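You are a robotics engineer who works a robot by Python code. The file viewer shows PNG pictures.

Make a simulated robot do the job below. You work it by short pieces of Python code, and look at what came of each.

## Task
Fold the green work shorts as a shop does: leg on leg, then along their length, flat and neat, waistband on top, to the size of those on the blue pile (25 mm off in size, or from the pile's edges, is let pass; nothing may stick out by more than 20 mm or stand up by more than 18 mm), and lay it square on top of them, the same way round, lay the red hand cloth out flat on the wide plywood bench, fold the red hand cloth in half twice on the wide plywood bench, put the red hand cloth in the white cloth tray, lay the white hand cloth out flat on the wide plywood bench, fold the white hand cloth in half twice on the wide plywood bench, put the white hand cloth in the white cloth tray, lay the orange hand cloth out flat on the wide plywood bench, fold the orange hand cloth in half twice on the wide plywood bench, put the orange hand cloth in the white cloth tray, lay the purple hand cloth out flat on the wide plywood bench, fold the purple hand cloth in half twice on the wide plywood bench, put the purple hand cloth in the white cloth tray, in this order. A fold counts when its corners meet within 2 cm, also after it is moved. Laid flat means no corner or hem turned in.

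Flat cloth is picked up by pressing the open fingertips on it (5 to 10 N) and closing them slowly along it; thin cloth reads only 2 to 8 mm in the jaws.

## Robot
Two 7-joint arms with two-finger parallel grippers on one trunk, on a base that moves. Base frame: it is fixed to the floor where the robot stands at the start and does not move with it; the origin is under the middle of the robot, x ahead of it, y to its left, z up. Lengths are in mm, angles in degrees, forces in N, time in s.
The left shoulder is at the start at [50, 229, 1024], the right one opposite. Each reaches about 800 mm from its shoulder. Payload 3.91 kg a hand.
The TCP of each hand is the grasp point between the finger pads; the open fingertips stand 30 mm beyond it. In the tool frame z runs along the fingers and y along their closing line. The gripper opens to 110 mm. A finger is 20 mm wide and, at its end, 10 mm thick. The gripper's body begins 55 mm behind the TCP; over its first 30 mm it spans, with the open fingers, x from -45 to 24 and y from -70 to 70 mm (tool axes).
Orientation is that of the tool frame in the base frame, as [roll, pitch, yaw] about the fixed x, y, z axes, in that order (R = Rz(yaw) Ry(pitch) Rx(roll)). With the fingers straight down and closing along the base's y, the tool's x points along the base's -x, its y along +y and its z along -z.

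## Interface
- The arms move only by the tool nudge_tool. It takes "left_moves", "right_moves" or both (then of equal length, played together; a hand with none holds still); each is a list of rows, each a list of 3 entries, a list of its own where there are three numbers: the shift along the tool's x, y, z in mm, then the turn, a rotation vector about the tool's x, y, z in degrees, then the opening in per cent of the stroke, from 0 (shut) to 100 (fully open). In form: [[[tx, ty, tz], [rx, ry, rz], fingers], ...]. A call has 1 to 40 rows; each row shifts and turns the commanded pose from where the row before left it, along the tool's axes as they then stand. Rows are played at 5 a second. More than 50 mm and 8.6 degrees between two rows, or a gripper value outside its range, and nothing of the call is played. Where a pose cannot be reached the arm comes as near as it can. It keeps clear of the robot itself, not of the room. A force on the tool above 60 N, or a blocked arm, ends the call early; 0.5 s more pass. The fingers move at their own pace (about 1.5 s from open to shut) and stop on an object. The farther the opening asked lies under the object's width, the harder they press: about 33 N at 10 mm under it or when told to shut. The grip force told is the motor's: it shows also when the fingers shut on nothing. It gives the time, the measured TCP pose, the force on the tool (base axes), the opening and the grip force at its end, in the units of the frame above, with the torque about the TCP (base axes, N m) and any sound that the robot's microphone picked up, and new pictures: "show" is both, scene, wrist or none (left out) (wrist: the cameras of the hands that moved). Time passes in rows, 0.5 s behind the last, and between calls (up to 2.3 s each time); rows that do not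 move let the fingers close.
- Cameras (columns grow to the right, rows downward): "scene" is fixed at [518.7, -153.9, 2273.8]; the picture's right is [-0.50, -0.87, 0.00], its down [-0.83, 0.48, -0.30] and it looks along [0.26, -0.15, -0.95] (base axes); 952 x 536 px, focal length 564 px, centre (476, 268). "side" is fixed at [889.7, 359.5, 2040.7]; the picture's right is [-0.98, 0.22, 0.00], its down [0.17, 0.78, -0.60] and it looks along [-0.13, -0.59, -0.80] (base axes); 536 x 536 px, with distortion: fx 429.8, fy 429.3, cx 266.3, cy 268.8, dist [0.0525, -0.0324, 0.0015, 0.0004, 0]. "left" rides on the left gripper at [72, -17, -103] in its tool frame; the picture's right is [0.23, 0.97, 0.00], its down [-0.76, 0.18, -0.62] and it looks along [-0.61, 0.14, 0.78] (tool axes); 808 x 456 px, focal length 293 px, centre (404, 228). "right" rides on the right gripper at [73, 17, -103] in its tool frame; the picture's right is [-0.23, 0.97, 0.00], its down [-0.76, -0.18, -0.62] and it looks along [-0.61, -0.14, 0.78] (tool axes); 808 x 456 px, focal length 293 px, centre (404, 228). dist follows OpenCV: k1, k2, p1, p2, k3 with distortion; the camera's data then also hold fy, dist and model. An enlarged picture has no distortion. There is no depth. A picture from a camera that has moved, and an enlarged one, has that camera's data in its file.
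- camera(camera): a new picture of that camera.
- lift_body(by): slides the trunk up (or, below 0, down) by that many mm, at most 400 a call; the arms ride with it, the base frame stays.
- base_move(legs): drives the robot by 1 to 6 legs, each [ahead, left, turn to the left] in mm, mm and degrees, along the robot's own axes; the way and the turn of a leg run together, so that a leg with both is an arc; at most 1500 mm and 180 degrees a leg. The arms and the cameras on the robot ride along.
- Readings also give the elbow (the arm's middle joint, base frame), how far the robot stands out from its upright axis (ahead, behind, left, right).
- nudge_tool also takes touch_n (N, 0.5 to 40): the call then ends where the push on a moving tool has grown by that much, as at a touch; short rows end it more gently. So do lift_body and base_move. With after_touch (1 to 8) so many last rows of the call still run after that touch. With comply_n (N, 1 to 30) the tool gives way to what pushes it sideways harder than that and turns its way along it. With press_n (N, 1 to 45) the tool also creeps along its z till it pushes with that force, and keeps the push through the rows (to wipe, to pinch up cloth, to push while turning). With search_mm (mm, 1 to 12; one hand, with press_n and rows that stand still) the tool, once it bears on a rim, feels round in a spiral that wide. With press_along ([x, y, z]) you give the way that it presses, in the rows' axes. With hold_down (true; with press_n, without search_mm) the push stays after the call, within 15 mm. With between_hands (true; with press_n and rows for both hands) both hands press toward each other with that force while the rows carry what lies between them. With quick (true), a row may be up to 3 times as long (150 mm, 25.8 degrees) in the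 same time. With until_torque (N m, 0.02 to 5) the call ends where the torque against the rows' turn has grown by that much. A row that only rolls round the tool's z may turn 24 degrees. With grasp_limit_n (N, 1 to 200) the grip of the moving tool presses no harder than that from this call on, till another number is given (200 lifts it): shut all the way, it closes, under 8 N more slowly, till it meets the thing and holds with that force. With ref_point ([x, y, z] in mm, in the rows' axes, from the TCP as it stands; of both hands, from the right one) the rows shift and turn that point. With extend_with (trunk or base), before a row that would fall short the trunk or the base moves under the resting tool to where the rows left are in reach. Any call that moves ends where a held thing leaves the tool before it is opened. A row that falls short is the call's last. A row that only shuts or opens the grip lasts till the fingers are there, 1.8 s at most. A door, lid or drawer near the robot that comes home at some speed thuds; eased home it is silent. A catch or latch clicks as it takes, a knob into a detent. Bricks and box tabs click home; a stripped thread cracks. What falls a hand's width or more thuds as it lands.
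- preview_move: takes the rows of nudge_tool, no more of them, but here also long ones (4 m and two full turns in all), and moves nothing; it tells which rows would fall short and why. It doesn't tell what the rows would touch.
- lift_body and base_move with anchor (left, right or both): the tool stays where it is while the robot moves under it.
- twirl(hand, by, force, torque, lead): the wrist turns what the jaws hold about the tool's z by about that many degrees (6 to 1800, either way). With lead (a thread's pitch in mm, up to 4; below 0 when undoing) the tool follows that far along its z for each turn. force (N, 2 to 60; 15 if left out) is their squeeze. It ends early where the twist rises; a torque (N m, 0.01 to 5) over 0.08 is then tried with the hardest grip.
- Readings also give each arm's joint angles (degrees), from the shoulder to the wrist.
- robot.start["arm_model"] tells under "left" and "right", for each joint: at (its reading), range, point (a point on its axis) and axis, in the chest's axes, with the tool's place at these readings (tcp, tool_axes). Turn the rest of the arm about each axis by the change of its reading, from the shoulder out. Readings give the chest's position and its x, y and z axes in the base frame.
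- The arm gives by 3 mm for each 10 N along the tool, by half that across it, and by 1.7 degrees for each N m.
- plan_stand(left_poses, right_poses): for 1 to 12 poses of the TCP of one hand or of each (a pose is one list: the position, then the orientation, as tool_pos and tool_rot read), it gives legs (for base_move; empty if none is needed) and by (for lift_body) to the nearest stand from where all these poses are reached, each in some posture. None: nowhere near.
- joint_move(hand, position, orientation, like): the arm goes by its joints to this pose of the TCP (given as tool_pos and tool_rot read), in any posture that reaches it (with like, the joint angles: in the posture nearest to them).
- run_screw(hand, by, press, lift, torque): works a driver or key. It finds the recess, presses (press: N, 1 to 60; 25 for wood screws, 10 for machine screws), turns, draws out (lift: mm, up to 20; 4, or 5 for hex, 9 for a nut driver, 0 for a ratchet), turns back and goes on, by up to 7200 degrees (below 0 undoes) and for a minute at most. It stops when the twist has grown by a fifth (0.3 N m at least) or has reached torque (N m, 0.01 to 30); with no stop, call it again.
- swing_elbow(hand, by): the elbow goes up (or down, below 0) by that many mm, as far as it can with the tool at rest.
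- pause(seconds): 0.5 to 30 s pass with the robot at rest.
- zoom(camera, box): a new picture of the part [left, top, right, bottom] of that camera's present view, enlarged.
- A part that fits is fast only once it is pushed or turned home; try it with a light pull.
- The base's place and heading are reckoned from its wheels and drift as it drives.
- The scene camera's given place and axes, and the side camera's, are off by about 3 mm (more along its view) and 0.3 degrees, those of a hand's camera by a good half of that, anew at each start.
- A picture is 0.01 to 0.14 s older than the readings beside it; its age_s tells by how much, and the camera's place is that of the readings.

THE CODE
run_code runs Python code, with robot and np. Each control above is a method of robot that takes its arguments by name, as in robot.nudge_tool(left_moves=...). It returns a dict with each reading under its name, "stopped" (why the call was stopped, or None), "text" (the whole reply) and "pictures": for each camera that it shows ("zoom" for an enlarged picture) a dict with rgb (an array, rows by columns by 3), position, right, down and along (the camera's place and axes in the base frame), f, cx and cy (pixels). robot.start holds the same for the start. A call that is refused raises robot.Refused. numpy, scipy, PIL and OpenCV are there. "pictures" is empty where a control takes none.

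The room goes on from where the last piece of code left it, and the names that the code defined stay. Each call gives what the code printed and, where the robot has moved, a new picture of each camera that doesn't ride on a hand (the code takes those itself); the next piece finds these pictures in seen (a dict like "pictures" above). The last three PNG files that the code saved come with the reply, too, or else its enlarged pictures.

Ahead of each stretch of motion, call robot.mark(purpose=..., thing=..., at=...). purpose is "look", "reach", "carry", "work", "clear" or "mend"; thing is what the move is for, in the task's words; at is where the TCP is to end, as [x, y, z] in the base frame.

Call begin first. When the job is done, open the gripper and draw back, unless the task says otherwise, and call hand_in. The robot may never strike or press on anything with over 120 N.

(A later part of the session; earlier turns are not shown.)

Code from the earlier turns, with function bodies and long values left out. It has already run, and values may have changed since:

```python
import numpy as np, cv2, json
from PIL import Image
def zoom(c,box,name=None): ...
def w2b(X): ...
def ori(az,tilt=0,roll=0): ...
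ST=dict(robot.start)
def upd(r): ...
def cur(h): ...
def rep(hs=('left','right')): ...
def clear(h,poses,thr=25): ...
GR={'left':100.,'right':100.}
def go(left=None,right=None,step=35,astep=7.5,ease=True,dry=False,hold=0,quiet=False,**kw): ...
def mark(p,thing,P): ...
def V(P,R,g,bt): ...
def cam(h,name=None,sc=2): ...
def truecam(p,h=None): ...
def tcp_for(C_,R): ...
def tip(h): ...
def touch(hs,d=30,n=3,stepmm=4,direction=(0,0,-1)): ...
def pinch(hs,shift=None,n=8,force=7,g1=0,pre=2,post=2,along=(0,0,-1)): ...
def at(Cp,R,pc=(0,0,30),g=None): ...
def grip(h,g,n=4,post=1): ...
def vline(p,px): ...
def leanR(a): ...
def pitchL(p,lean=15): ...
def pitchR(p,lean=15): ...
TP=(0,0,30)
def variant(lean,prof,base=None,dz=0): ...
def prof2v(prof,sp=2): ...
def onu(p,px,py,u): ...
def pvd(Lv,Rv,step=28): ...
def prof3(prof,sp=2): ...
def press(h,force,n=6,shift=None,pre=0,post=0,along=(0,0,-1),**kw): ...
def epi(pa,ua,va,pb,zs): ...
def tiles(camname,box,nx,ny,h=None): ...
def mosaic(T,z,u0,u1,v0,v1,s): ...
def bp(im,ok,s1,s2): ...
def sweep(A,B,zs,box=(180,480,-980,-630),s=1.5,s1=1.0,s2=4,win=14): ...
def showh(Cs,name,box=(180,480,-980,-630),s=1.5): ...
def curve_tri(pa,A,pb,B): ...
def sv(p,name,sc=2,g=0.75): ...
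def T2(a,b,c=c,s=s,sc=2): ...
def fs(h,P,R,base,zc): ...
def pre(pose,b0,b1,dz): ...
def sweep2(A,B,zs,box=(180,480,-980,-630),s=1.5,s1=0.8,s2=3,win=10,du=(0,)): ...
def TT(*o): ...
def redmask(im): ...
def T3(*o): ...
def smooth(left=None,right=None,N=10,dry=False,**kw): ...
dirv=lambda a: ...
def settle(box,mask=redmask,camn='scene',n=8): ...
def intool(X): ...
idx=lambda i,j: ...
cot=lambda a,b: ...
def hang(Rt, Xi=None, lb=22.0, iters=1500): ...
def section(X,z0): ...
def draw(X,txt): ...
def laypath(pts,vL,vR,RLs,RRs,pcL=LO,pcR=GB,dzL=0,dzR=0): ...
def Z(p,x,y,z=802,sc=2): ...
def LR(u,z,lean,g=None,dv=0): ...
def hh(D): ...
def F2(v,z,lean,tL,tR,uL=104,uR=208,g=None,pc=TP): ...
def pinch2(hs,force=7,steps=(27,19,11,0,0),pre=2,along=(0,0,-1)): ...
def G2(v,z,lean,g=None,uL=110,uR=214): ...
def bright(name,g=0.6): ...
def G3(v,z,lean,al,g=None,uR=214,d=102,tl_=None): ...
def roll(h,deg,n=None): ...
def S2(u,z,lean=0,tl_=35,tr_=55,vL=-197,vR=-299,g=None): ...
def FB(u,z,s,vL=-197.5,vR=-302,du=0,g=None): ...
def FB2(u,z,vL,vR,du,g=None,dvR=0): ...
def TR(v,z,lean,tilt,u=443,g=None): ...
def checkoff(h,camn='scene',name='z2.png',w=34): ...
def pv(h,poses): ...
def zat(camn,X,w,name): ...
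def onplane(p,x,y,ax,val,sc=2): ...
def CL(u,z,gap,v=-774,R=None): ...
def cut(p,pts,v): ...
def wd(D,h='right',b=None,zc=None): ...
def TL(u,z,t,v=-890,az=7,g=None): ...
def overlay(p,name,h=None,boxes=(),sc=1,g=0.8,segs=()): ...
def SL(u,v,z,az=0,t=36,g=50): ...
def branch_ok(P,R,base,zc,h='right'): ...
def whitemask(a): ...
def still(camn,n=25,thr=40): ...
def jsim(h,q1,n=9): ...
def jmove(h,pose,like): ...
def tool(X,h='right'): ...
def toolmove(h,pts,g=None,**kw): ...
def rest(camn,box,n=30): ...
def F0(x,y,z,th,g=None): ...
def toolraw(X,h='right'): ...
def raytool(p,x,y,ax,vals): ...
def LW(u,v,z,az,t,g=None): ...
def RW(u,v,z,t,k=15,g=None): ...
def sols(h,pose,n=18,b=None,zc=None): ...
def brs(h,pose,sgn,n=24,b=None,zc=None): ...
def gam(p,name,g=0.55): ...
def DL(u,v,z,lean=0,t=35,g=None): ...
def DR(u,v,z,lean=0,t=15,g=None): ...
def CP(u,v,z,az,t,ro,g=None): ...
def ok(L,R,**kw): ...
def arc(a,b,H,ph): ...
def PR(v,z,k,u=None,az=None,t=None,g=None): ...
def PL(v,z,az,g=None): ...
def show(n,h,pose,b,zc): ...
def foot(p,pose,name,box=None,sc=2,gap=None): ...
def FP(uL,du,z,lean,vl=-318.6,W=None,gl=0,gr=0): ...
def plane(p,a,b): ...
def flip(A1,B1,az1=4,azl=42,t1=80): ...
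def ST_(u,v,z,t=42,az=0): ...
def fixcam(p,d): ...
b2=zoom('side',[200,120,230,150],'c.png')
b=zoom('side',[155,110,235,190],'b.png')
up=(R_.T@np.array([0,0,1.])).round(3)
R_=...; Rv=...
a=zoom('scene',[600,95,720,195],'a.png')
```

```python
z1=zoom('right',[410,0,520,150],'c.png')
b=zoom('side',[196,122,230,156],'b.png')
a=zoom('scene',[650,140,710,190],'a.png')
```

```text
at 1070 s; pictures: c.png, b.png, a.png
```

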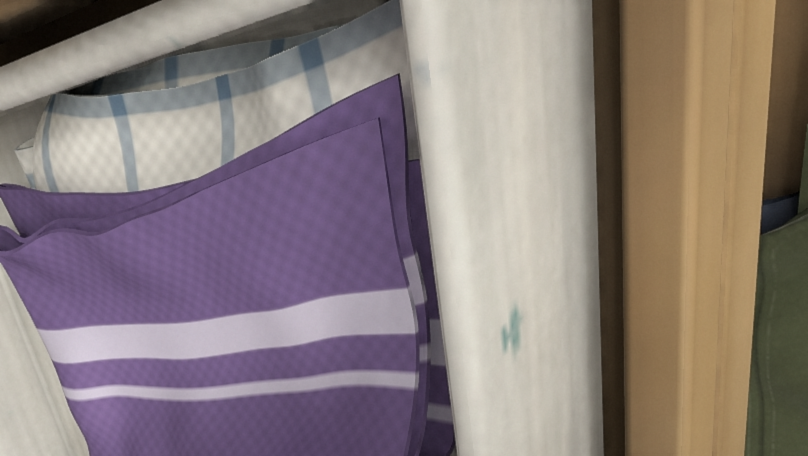

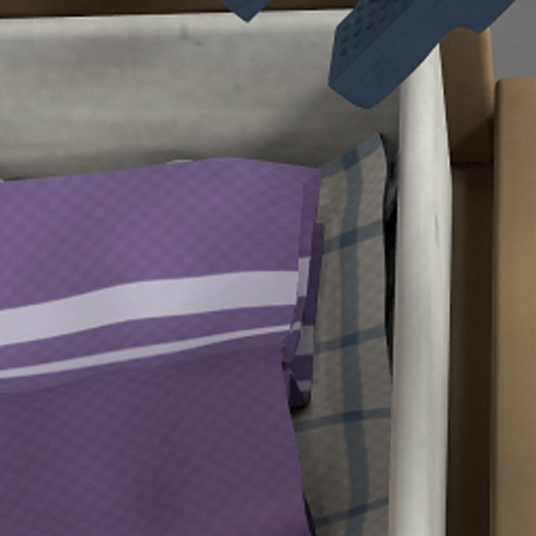

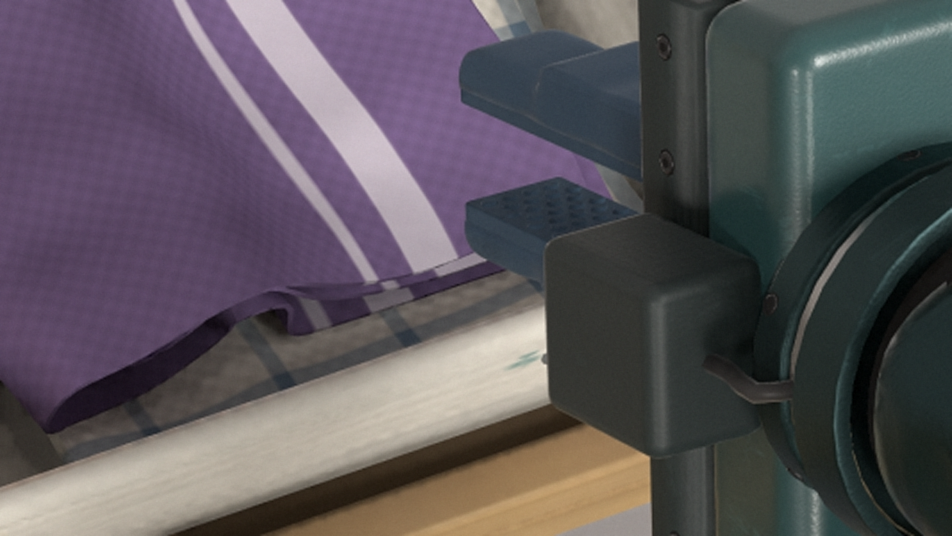

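```python
for dd in ([-14,-5,10.],[-9,-5,8.5]):
    zt=fixcam(truecam(z1,'right'),dd)
    out=[]
    for nm,p1,p2 in (('top',(380,119),(304,184)),('second',(399,74),(320,168)),('bottom',(421,159),(324,222))):
        X,e=T3((zt,*p1,1),(b,*p2,1));print(nm,X,e);out.append(X)
    print([round(float(np.linalg.norm(out[i]-out[j])),1) for i,j in ((0,1),(0,2),(1,2))])
print('stripes, scene: top',Z(a,435,266,z=1200,sc=1),'second',Z(a,458,266,z=1198,sc=1),'bottom',Z(a,390,300,z=1188,sc=1),'thin top',Z(a,371,281,z=1202,sc=1),'thin 2nd',Z(a,390,285,z=1200,sc=1),'thin bottom',Z(a,322,328,z=1186,sc=1),'wrinkle',Z(a,288,330,z=1186,sc=1))
```

```text
top [ 369.  -954.8 1194.8] [1.1, 1.1]
second [ 365.4 -960.9 1193.7] [0.5, 0.5]
bottom [ 364.7 -947.  1190.7] [0.7, 0.7]
[7.2, 9.8, 14.2]
top [ 370.1 -954.8 1196. ] [2.7, 2.7]
second [ 366.6 -960.8 1195. ] [2.1, 2.1]
bottom [ 366.  -947.1 1191.8] [2.3, 2.3]
[7.0, 9.7, 14.1]
stripes, scene: top [ 365.4 -917.8 1200. ] second [ 364.5 -923.2 1198. ] bottom [ 365.9 -912.7 1188. ] thin top [ 366.  -903.5 1202. ] thin 2nd [ 364.6 -907.7 1200. ] thin bottom [ 365.7 -898.3 1186. ] wrinkle [ 367.6 -891.8 1186. ]
at 1070 s; pictures: none, as the robot has not moved
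```

```python
Rv=[CP(418,-903,1268,12,32,90,30)]
if ok(None,Rv,step=16):
    mark('look','white hand cloth',Rv[0][0])
    r=go(None,Rv,step=16)
cr=cam('right','c.png')
print(w2b(np.array(truecam(cr,'right')['position'])))
b=zoom('side',[205,120,230,145],'b.png')
```

```text
rows 5 {'right': {}}
every row is in reach
{"right joints allow a turn about the tool's z of": [300.0, -80.0]}
t 1071.1 stopped None base [-256.1 -524.7    0.1] chest z 1278.8
  right [ 402.2 -906.8 1293.7] [12.  32.1 90.2] w 34.1 gf 0.0 F [-0.5 -0.9 -0.1] q [ 88.  36. -39.  54.  58. -95. -95.] elb [  56. -926. 1284.]
[ 349.1 -992.4 1372.8]
at 1071 s; pictures: scene, side, c.png, b.png
```

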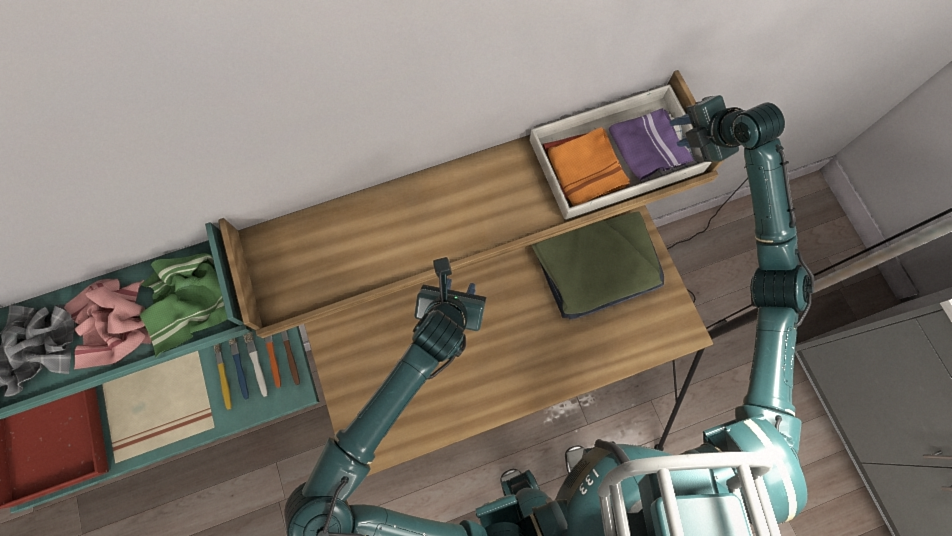

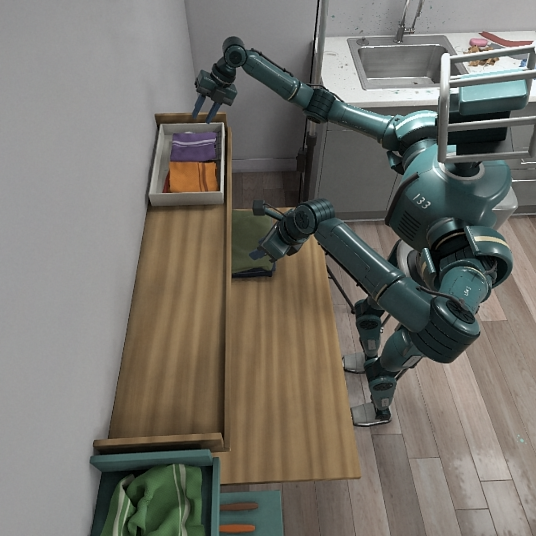

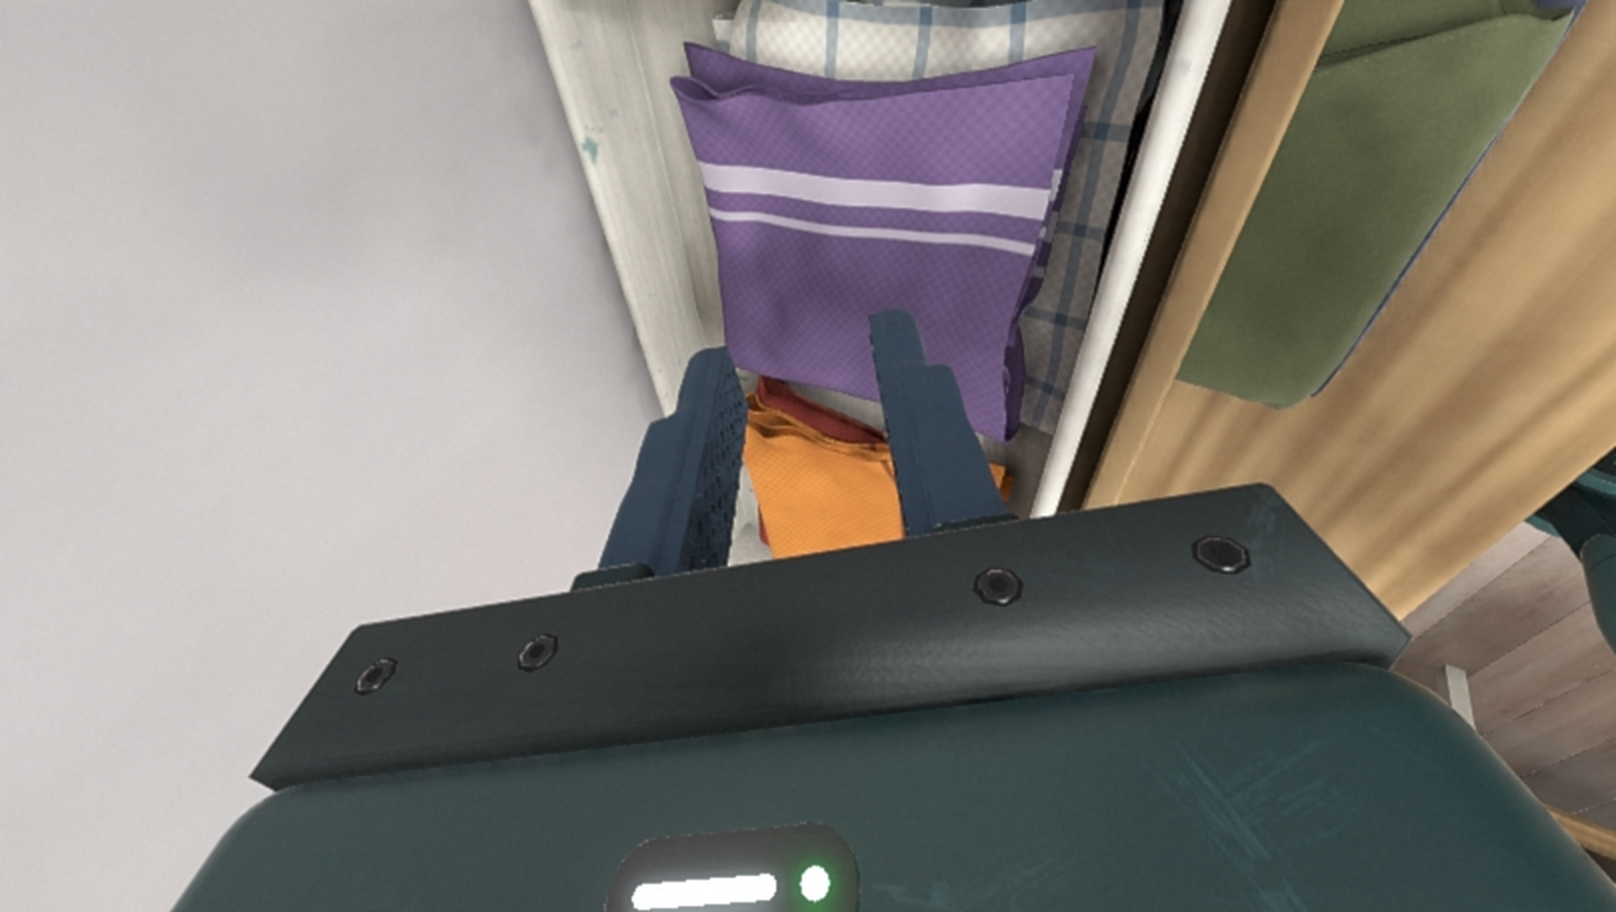

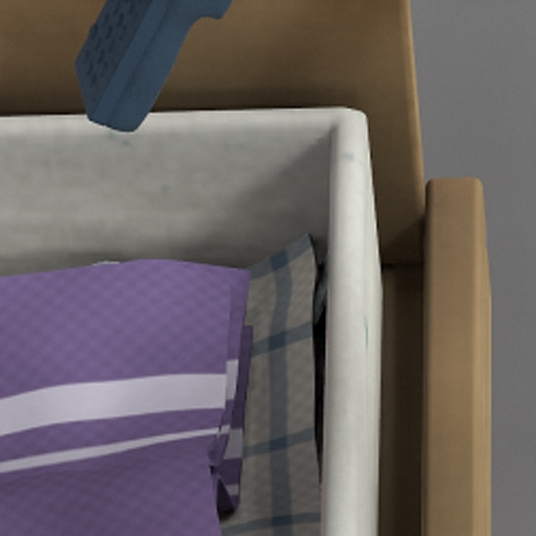

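```python
print('white top corner before',Z(b2,346,194,z=1192,sc=1),'now',Z(b,309,232,z=1192,sc=1))
print('tray corner before',Z(b2,402,72,z=1212,sc=1),'now',Z(b,365,110,z=1212,sc=1))
z1=zoom('right',[500,0,620,70],'c.png');Image.fromarray(gam(z1['rgb'],0.6) if False else np.clip(255*(z1['rgb']/255.)**0.6,0,255).astype('uint8')).save('c.png')
Image.fromarray(np.clip(255*(b['rgb']/255.)**0.6,0,255).astype('uint8')).resize((1072,1072),Image.LANCZOS).save('b.png')
a=zoom('scene',[600,165,645,200],'a.png')
```

```text
white top corner before [ 353.7 -974.5 1192. ] now [ 353.1 -975.  1192. ]
tray corner before [ 340.8 -986.7 1212. ] now [ 340.2 -987.2 1212. ]
at 1071 s; pictures: c.png, b.png, a.png
```

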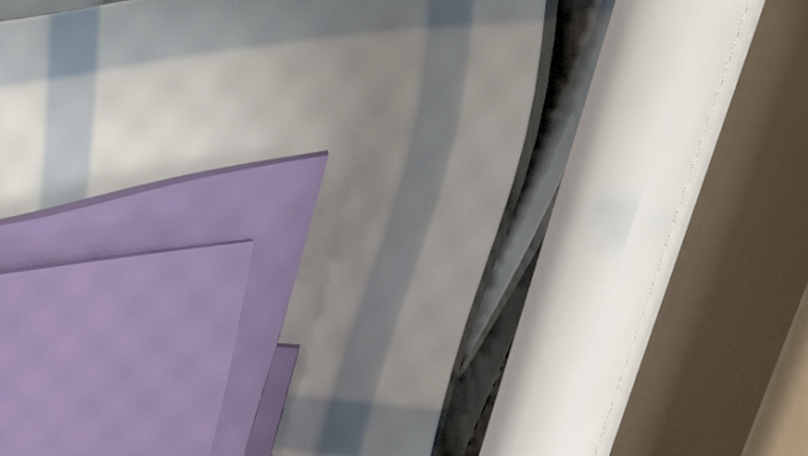

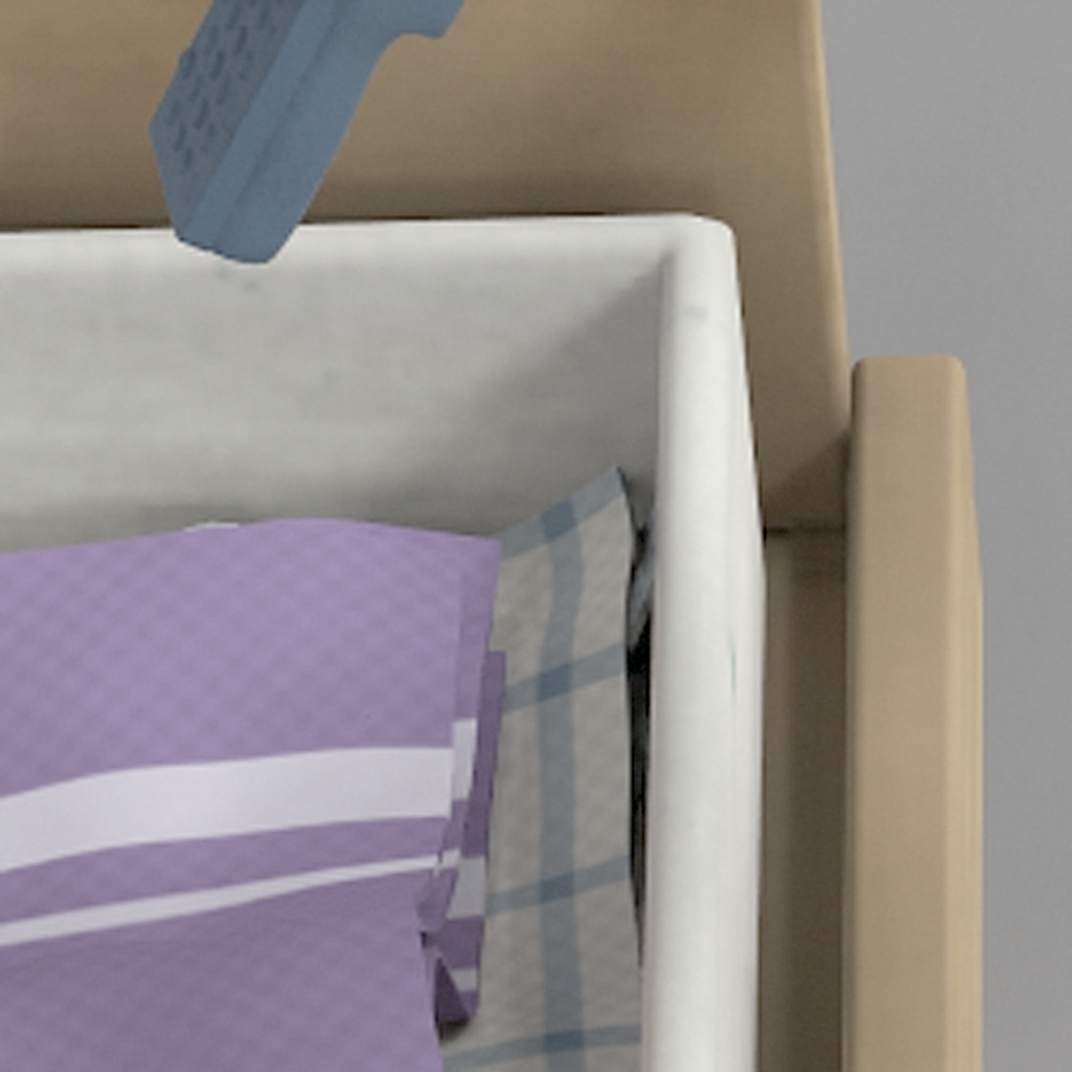

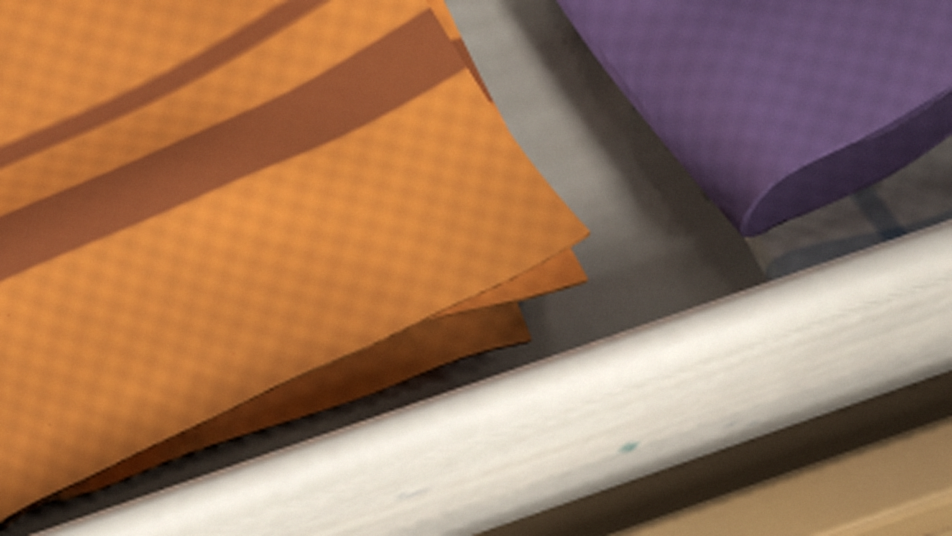

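```python
b=zoom('side',[200,155,228,183],'b.png')
a2=zoom('scene',[645,100,690,135],'a.png')
b3=zoom('side',[162,125,190,153],'c.png')
```

```text
at 1071 s; pictures: b.png, a.png, c.png
```

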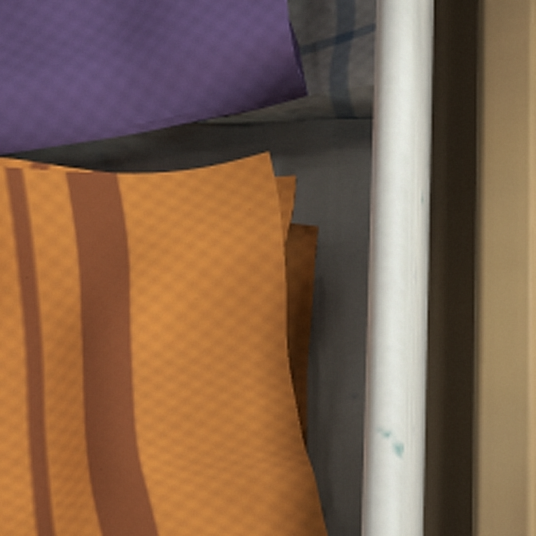

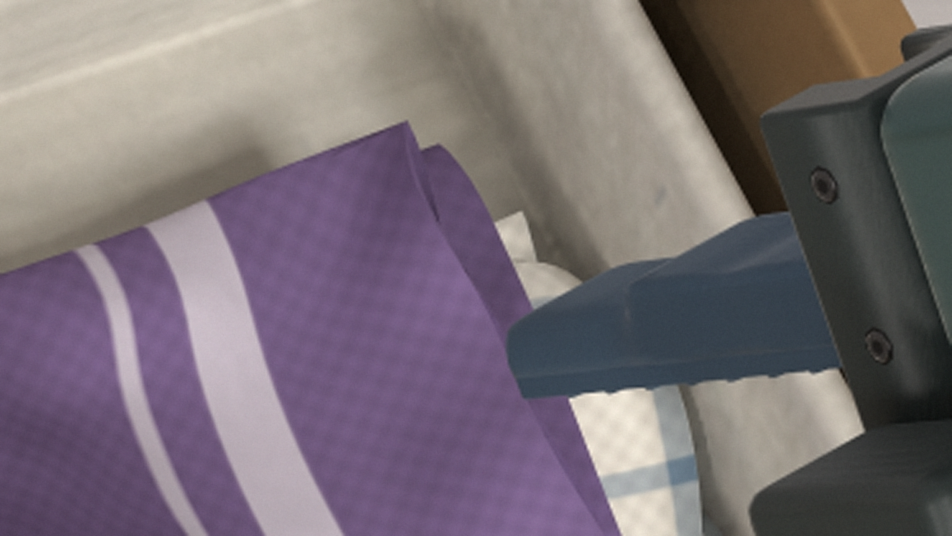

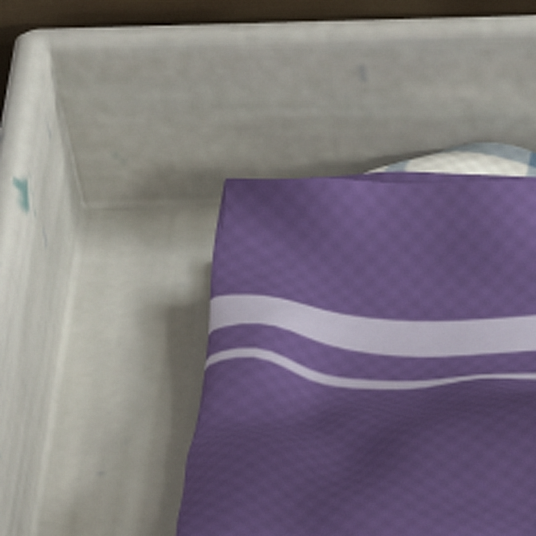

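```python
out=[]
for nm,p1,p2 in (('top',(590,232),(270,152)),('second',(586,281),(296,177)),('bottom',(529,342),(319,227))):
    X,e=T3((a,*p1,1),(b,*p2,1));print(nm,X,e);out.append(X)
print([round(float(np.linalg.norm(out[i]-out[j])),1) for i,j in ((0,1),(0,2),(1,2))])
ctt=fixcam(truecam(cr,'right'),[-14,-5,10.])
M1=T3((a2,408,121,1),(ctt,670,79,2));M2=T3((a2,440,145,1),(ctt,683,43,2));print(M1,M2,np.linalg.norm(M1[0]-M2[0]),T3((a2,408,121,1),(b3,226,180,1)))
```

```text
top [ 368.2 -813.2 1195.2] [0.1, 0.1]
second [ 363.6 -812.  1190. ] [0.3, 0.3]
bottom [ 359.5 -802.7 1185.4] [0.2, 0.2]
[7.0, 16.8, 11.2]
(array([ 498.2, -948.9, 1207.4]), [1.7, 1.7]) (array([ 498. , -957.4, 1197.5]), [1.9, 1.9]) 13.049904214207926 (array([ 500.7, -952.3, 1200.1]), [0.6, 0.6])
at 1071 s; pictures: none, as the robot has not moved
```

```python
Rv=[CP(350,-890,1285,8,42,90,50),CP(235,-860,1290,4,52,90,70)]
Pl,Rl=cur('left');Lv=[(Pl+[-25,15,0],Rl,50),(Pl+[-70,45,0],Rl,70)]
if ok(Lv,Rv,step=32):
    mark('clear','purple hand cloth',Rv[-1][0])
    r=go(Lv,Rv,step=32)
elif ok(None,Rv,step=32):
    mark('clear','purple hand cloth',Rv[-1][0])
    r=go(None,Rv,step=32)
a=zoom('scene',[515,70,725,230],'a.png')
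c=zoom('scene',[520,200,690,330],'c.png')
b=zoom('side',[140,110,310,290],'b.png')
```

```text
rows 8 {'left': {}, 'right': {}}
every row is in reach
{"left joints allow a turn about the tool's z of": [200.0, -140.0], "right joints allow a turn about the tool's z of": [240.0, -120.0]}
t 1073.3 stopped None base [-256.1 -524.7    0.1] chest z 1278.8
  left [ 167.8 -339.7 1291.5] [-30.3  36.   -0.6] w 78.0 gf 0.1 F [-1.1  0.1 -1.3] q [ 140.   64. -112.  123.  -76.   67.   29.] elb [-106.  -25. 1389.]
  right [ 211.  -861.8 1308.3] [ 4.  51.9 89.9] w 77.8 gf 0.0 F [-0.2 -0.5  0.2] q [ 58.  66. -18. 124.  66. -92. -54.] elb [  -80. -1036.  1224.]
at 1073 s; pictures: scene, side, a.png, c.png, b.png
```

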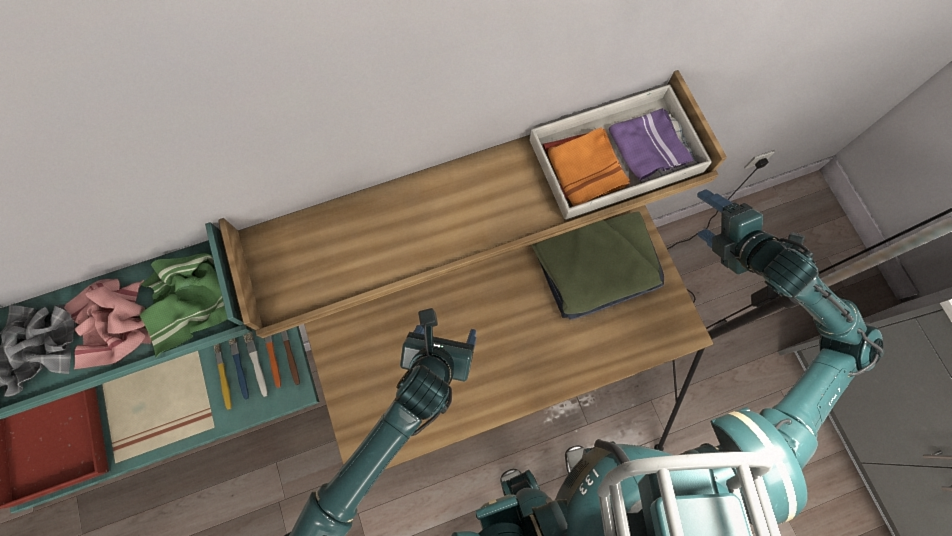

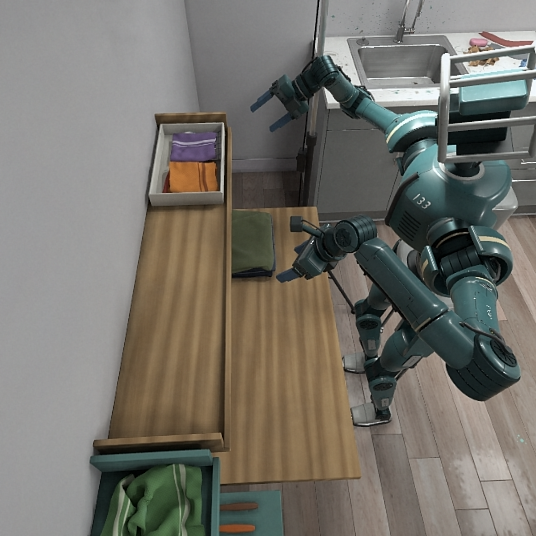

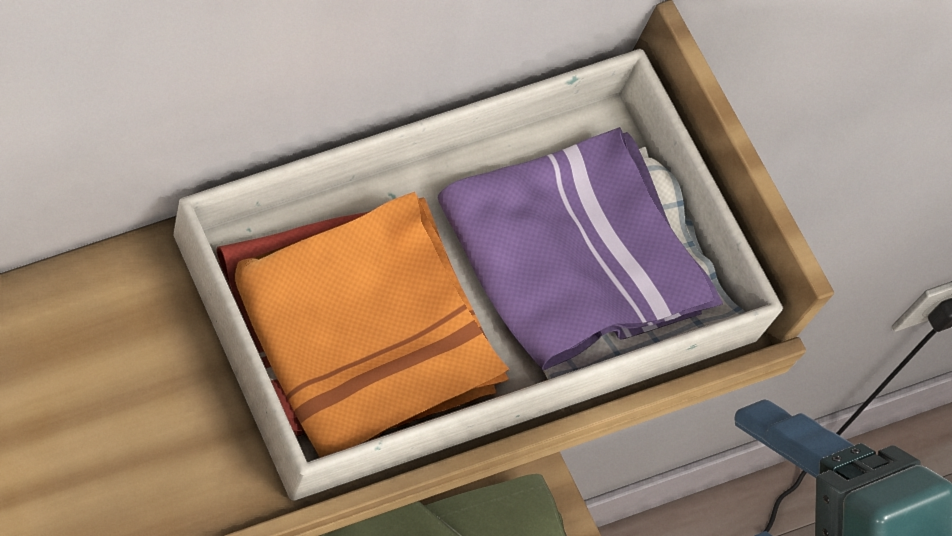

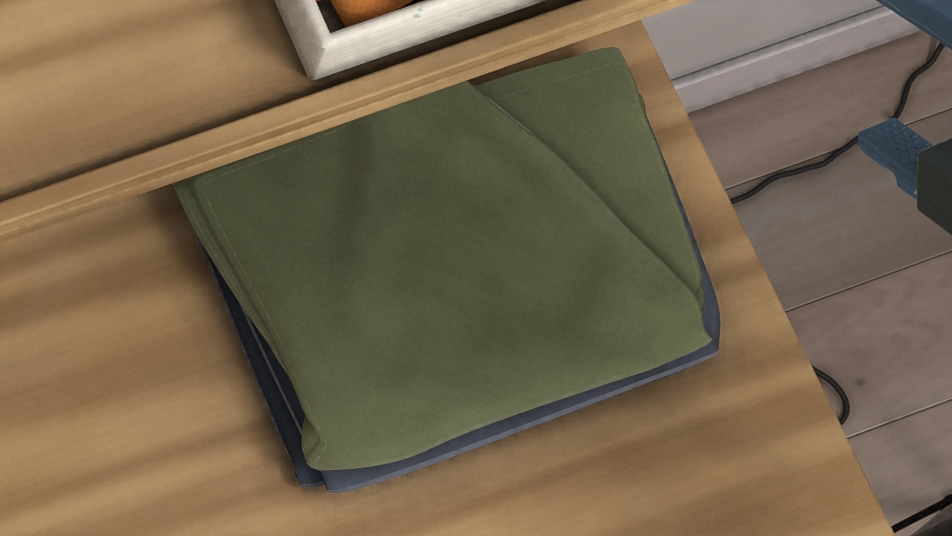

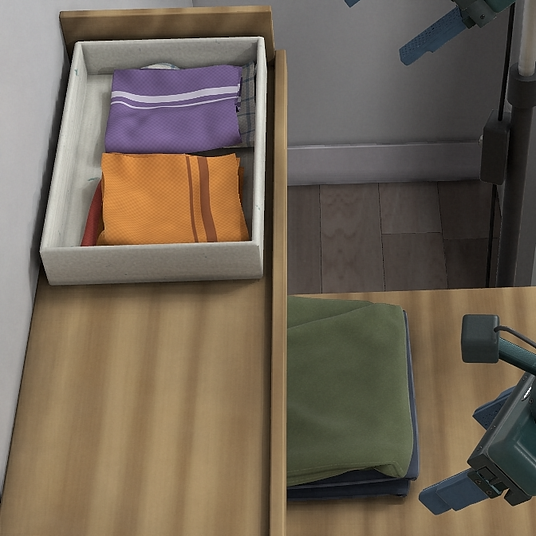

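Request:
hand_in()

```text
Handed in.
```

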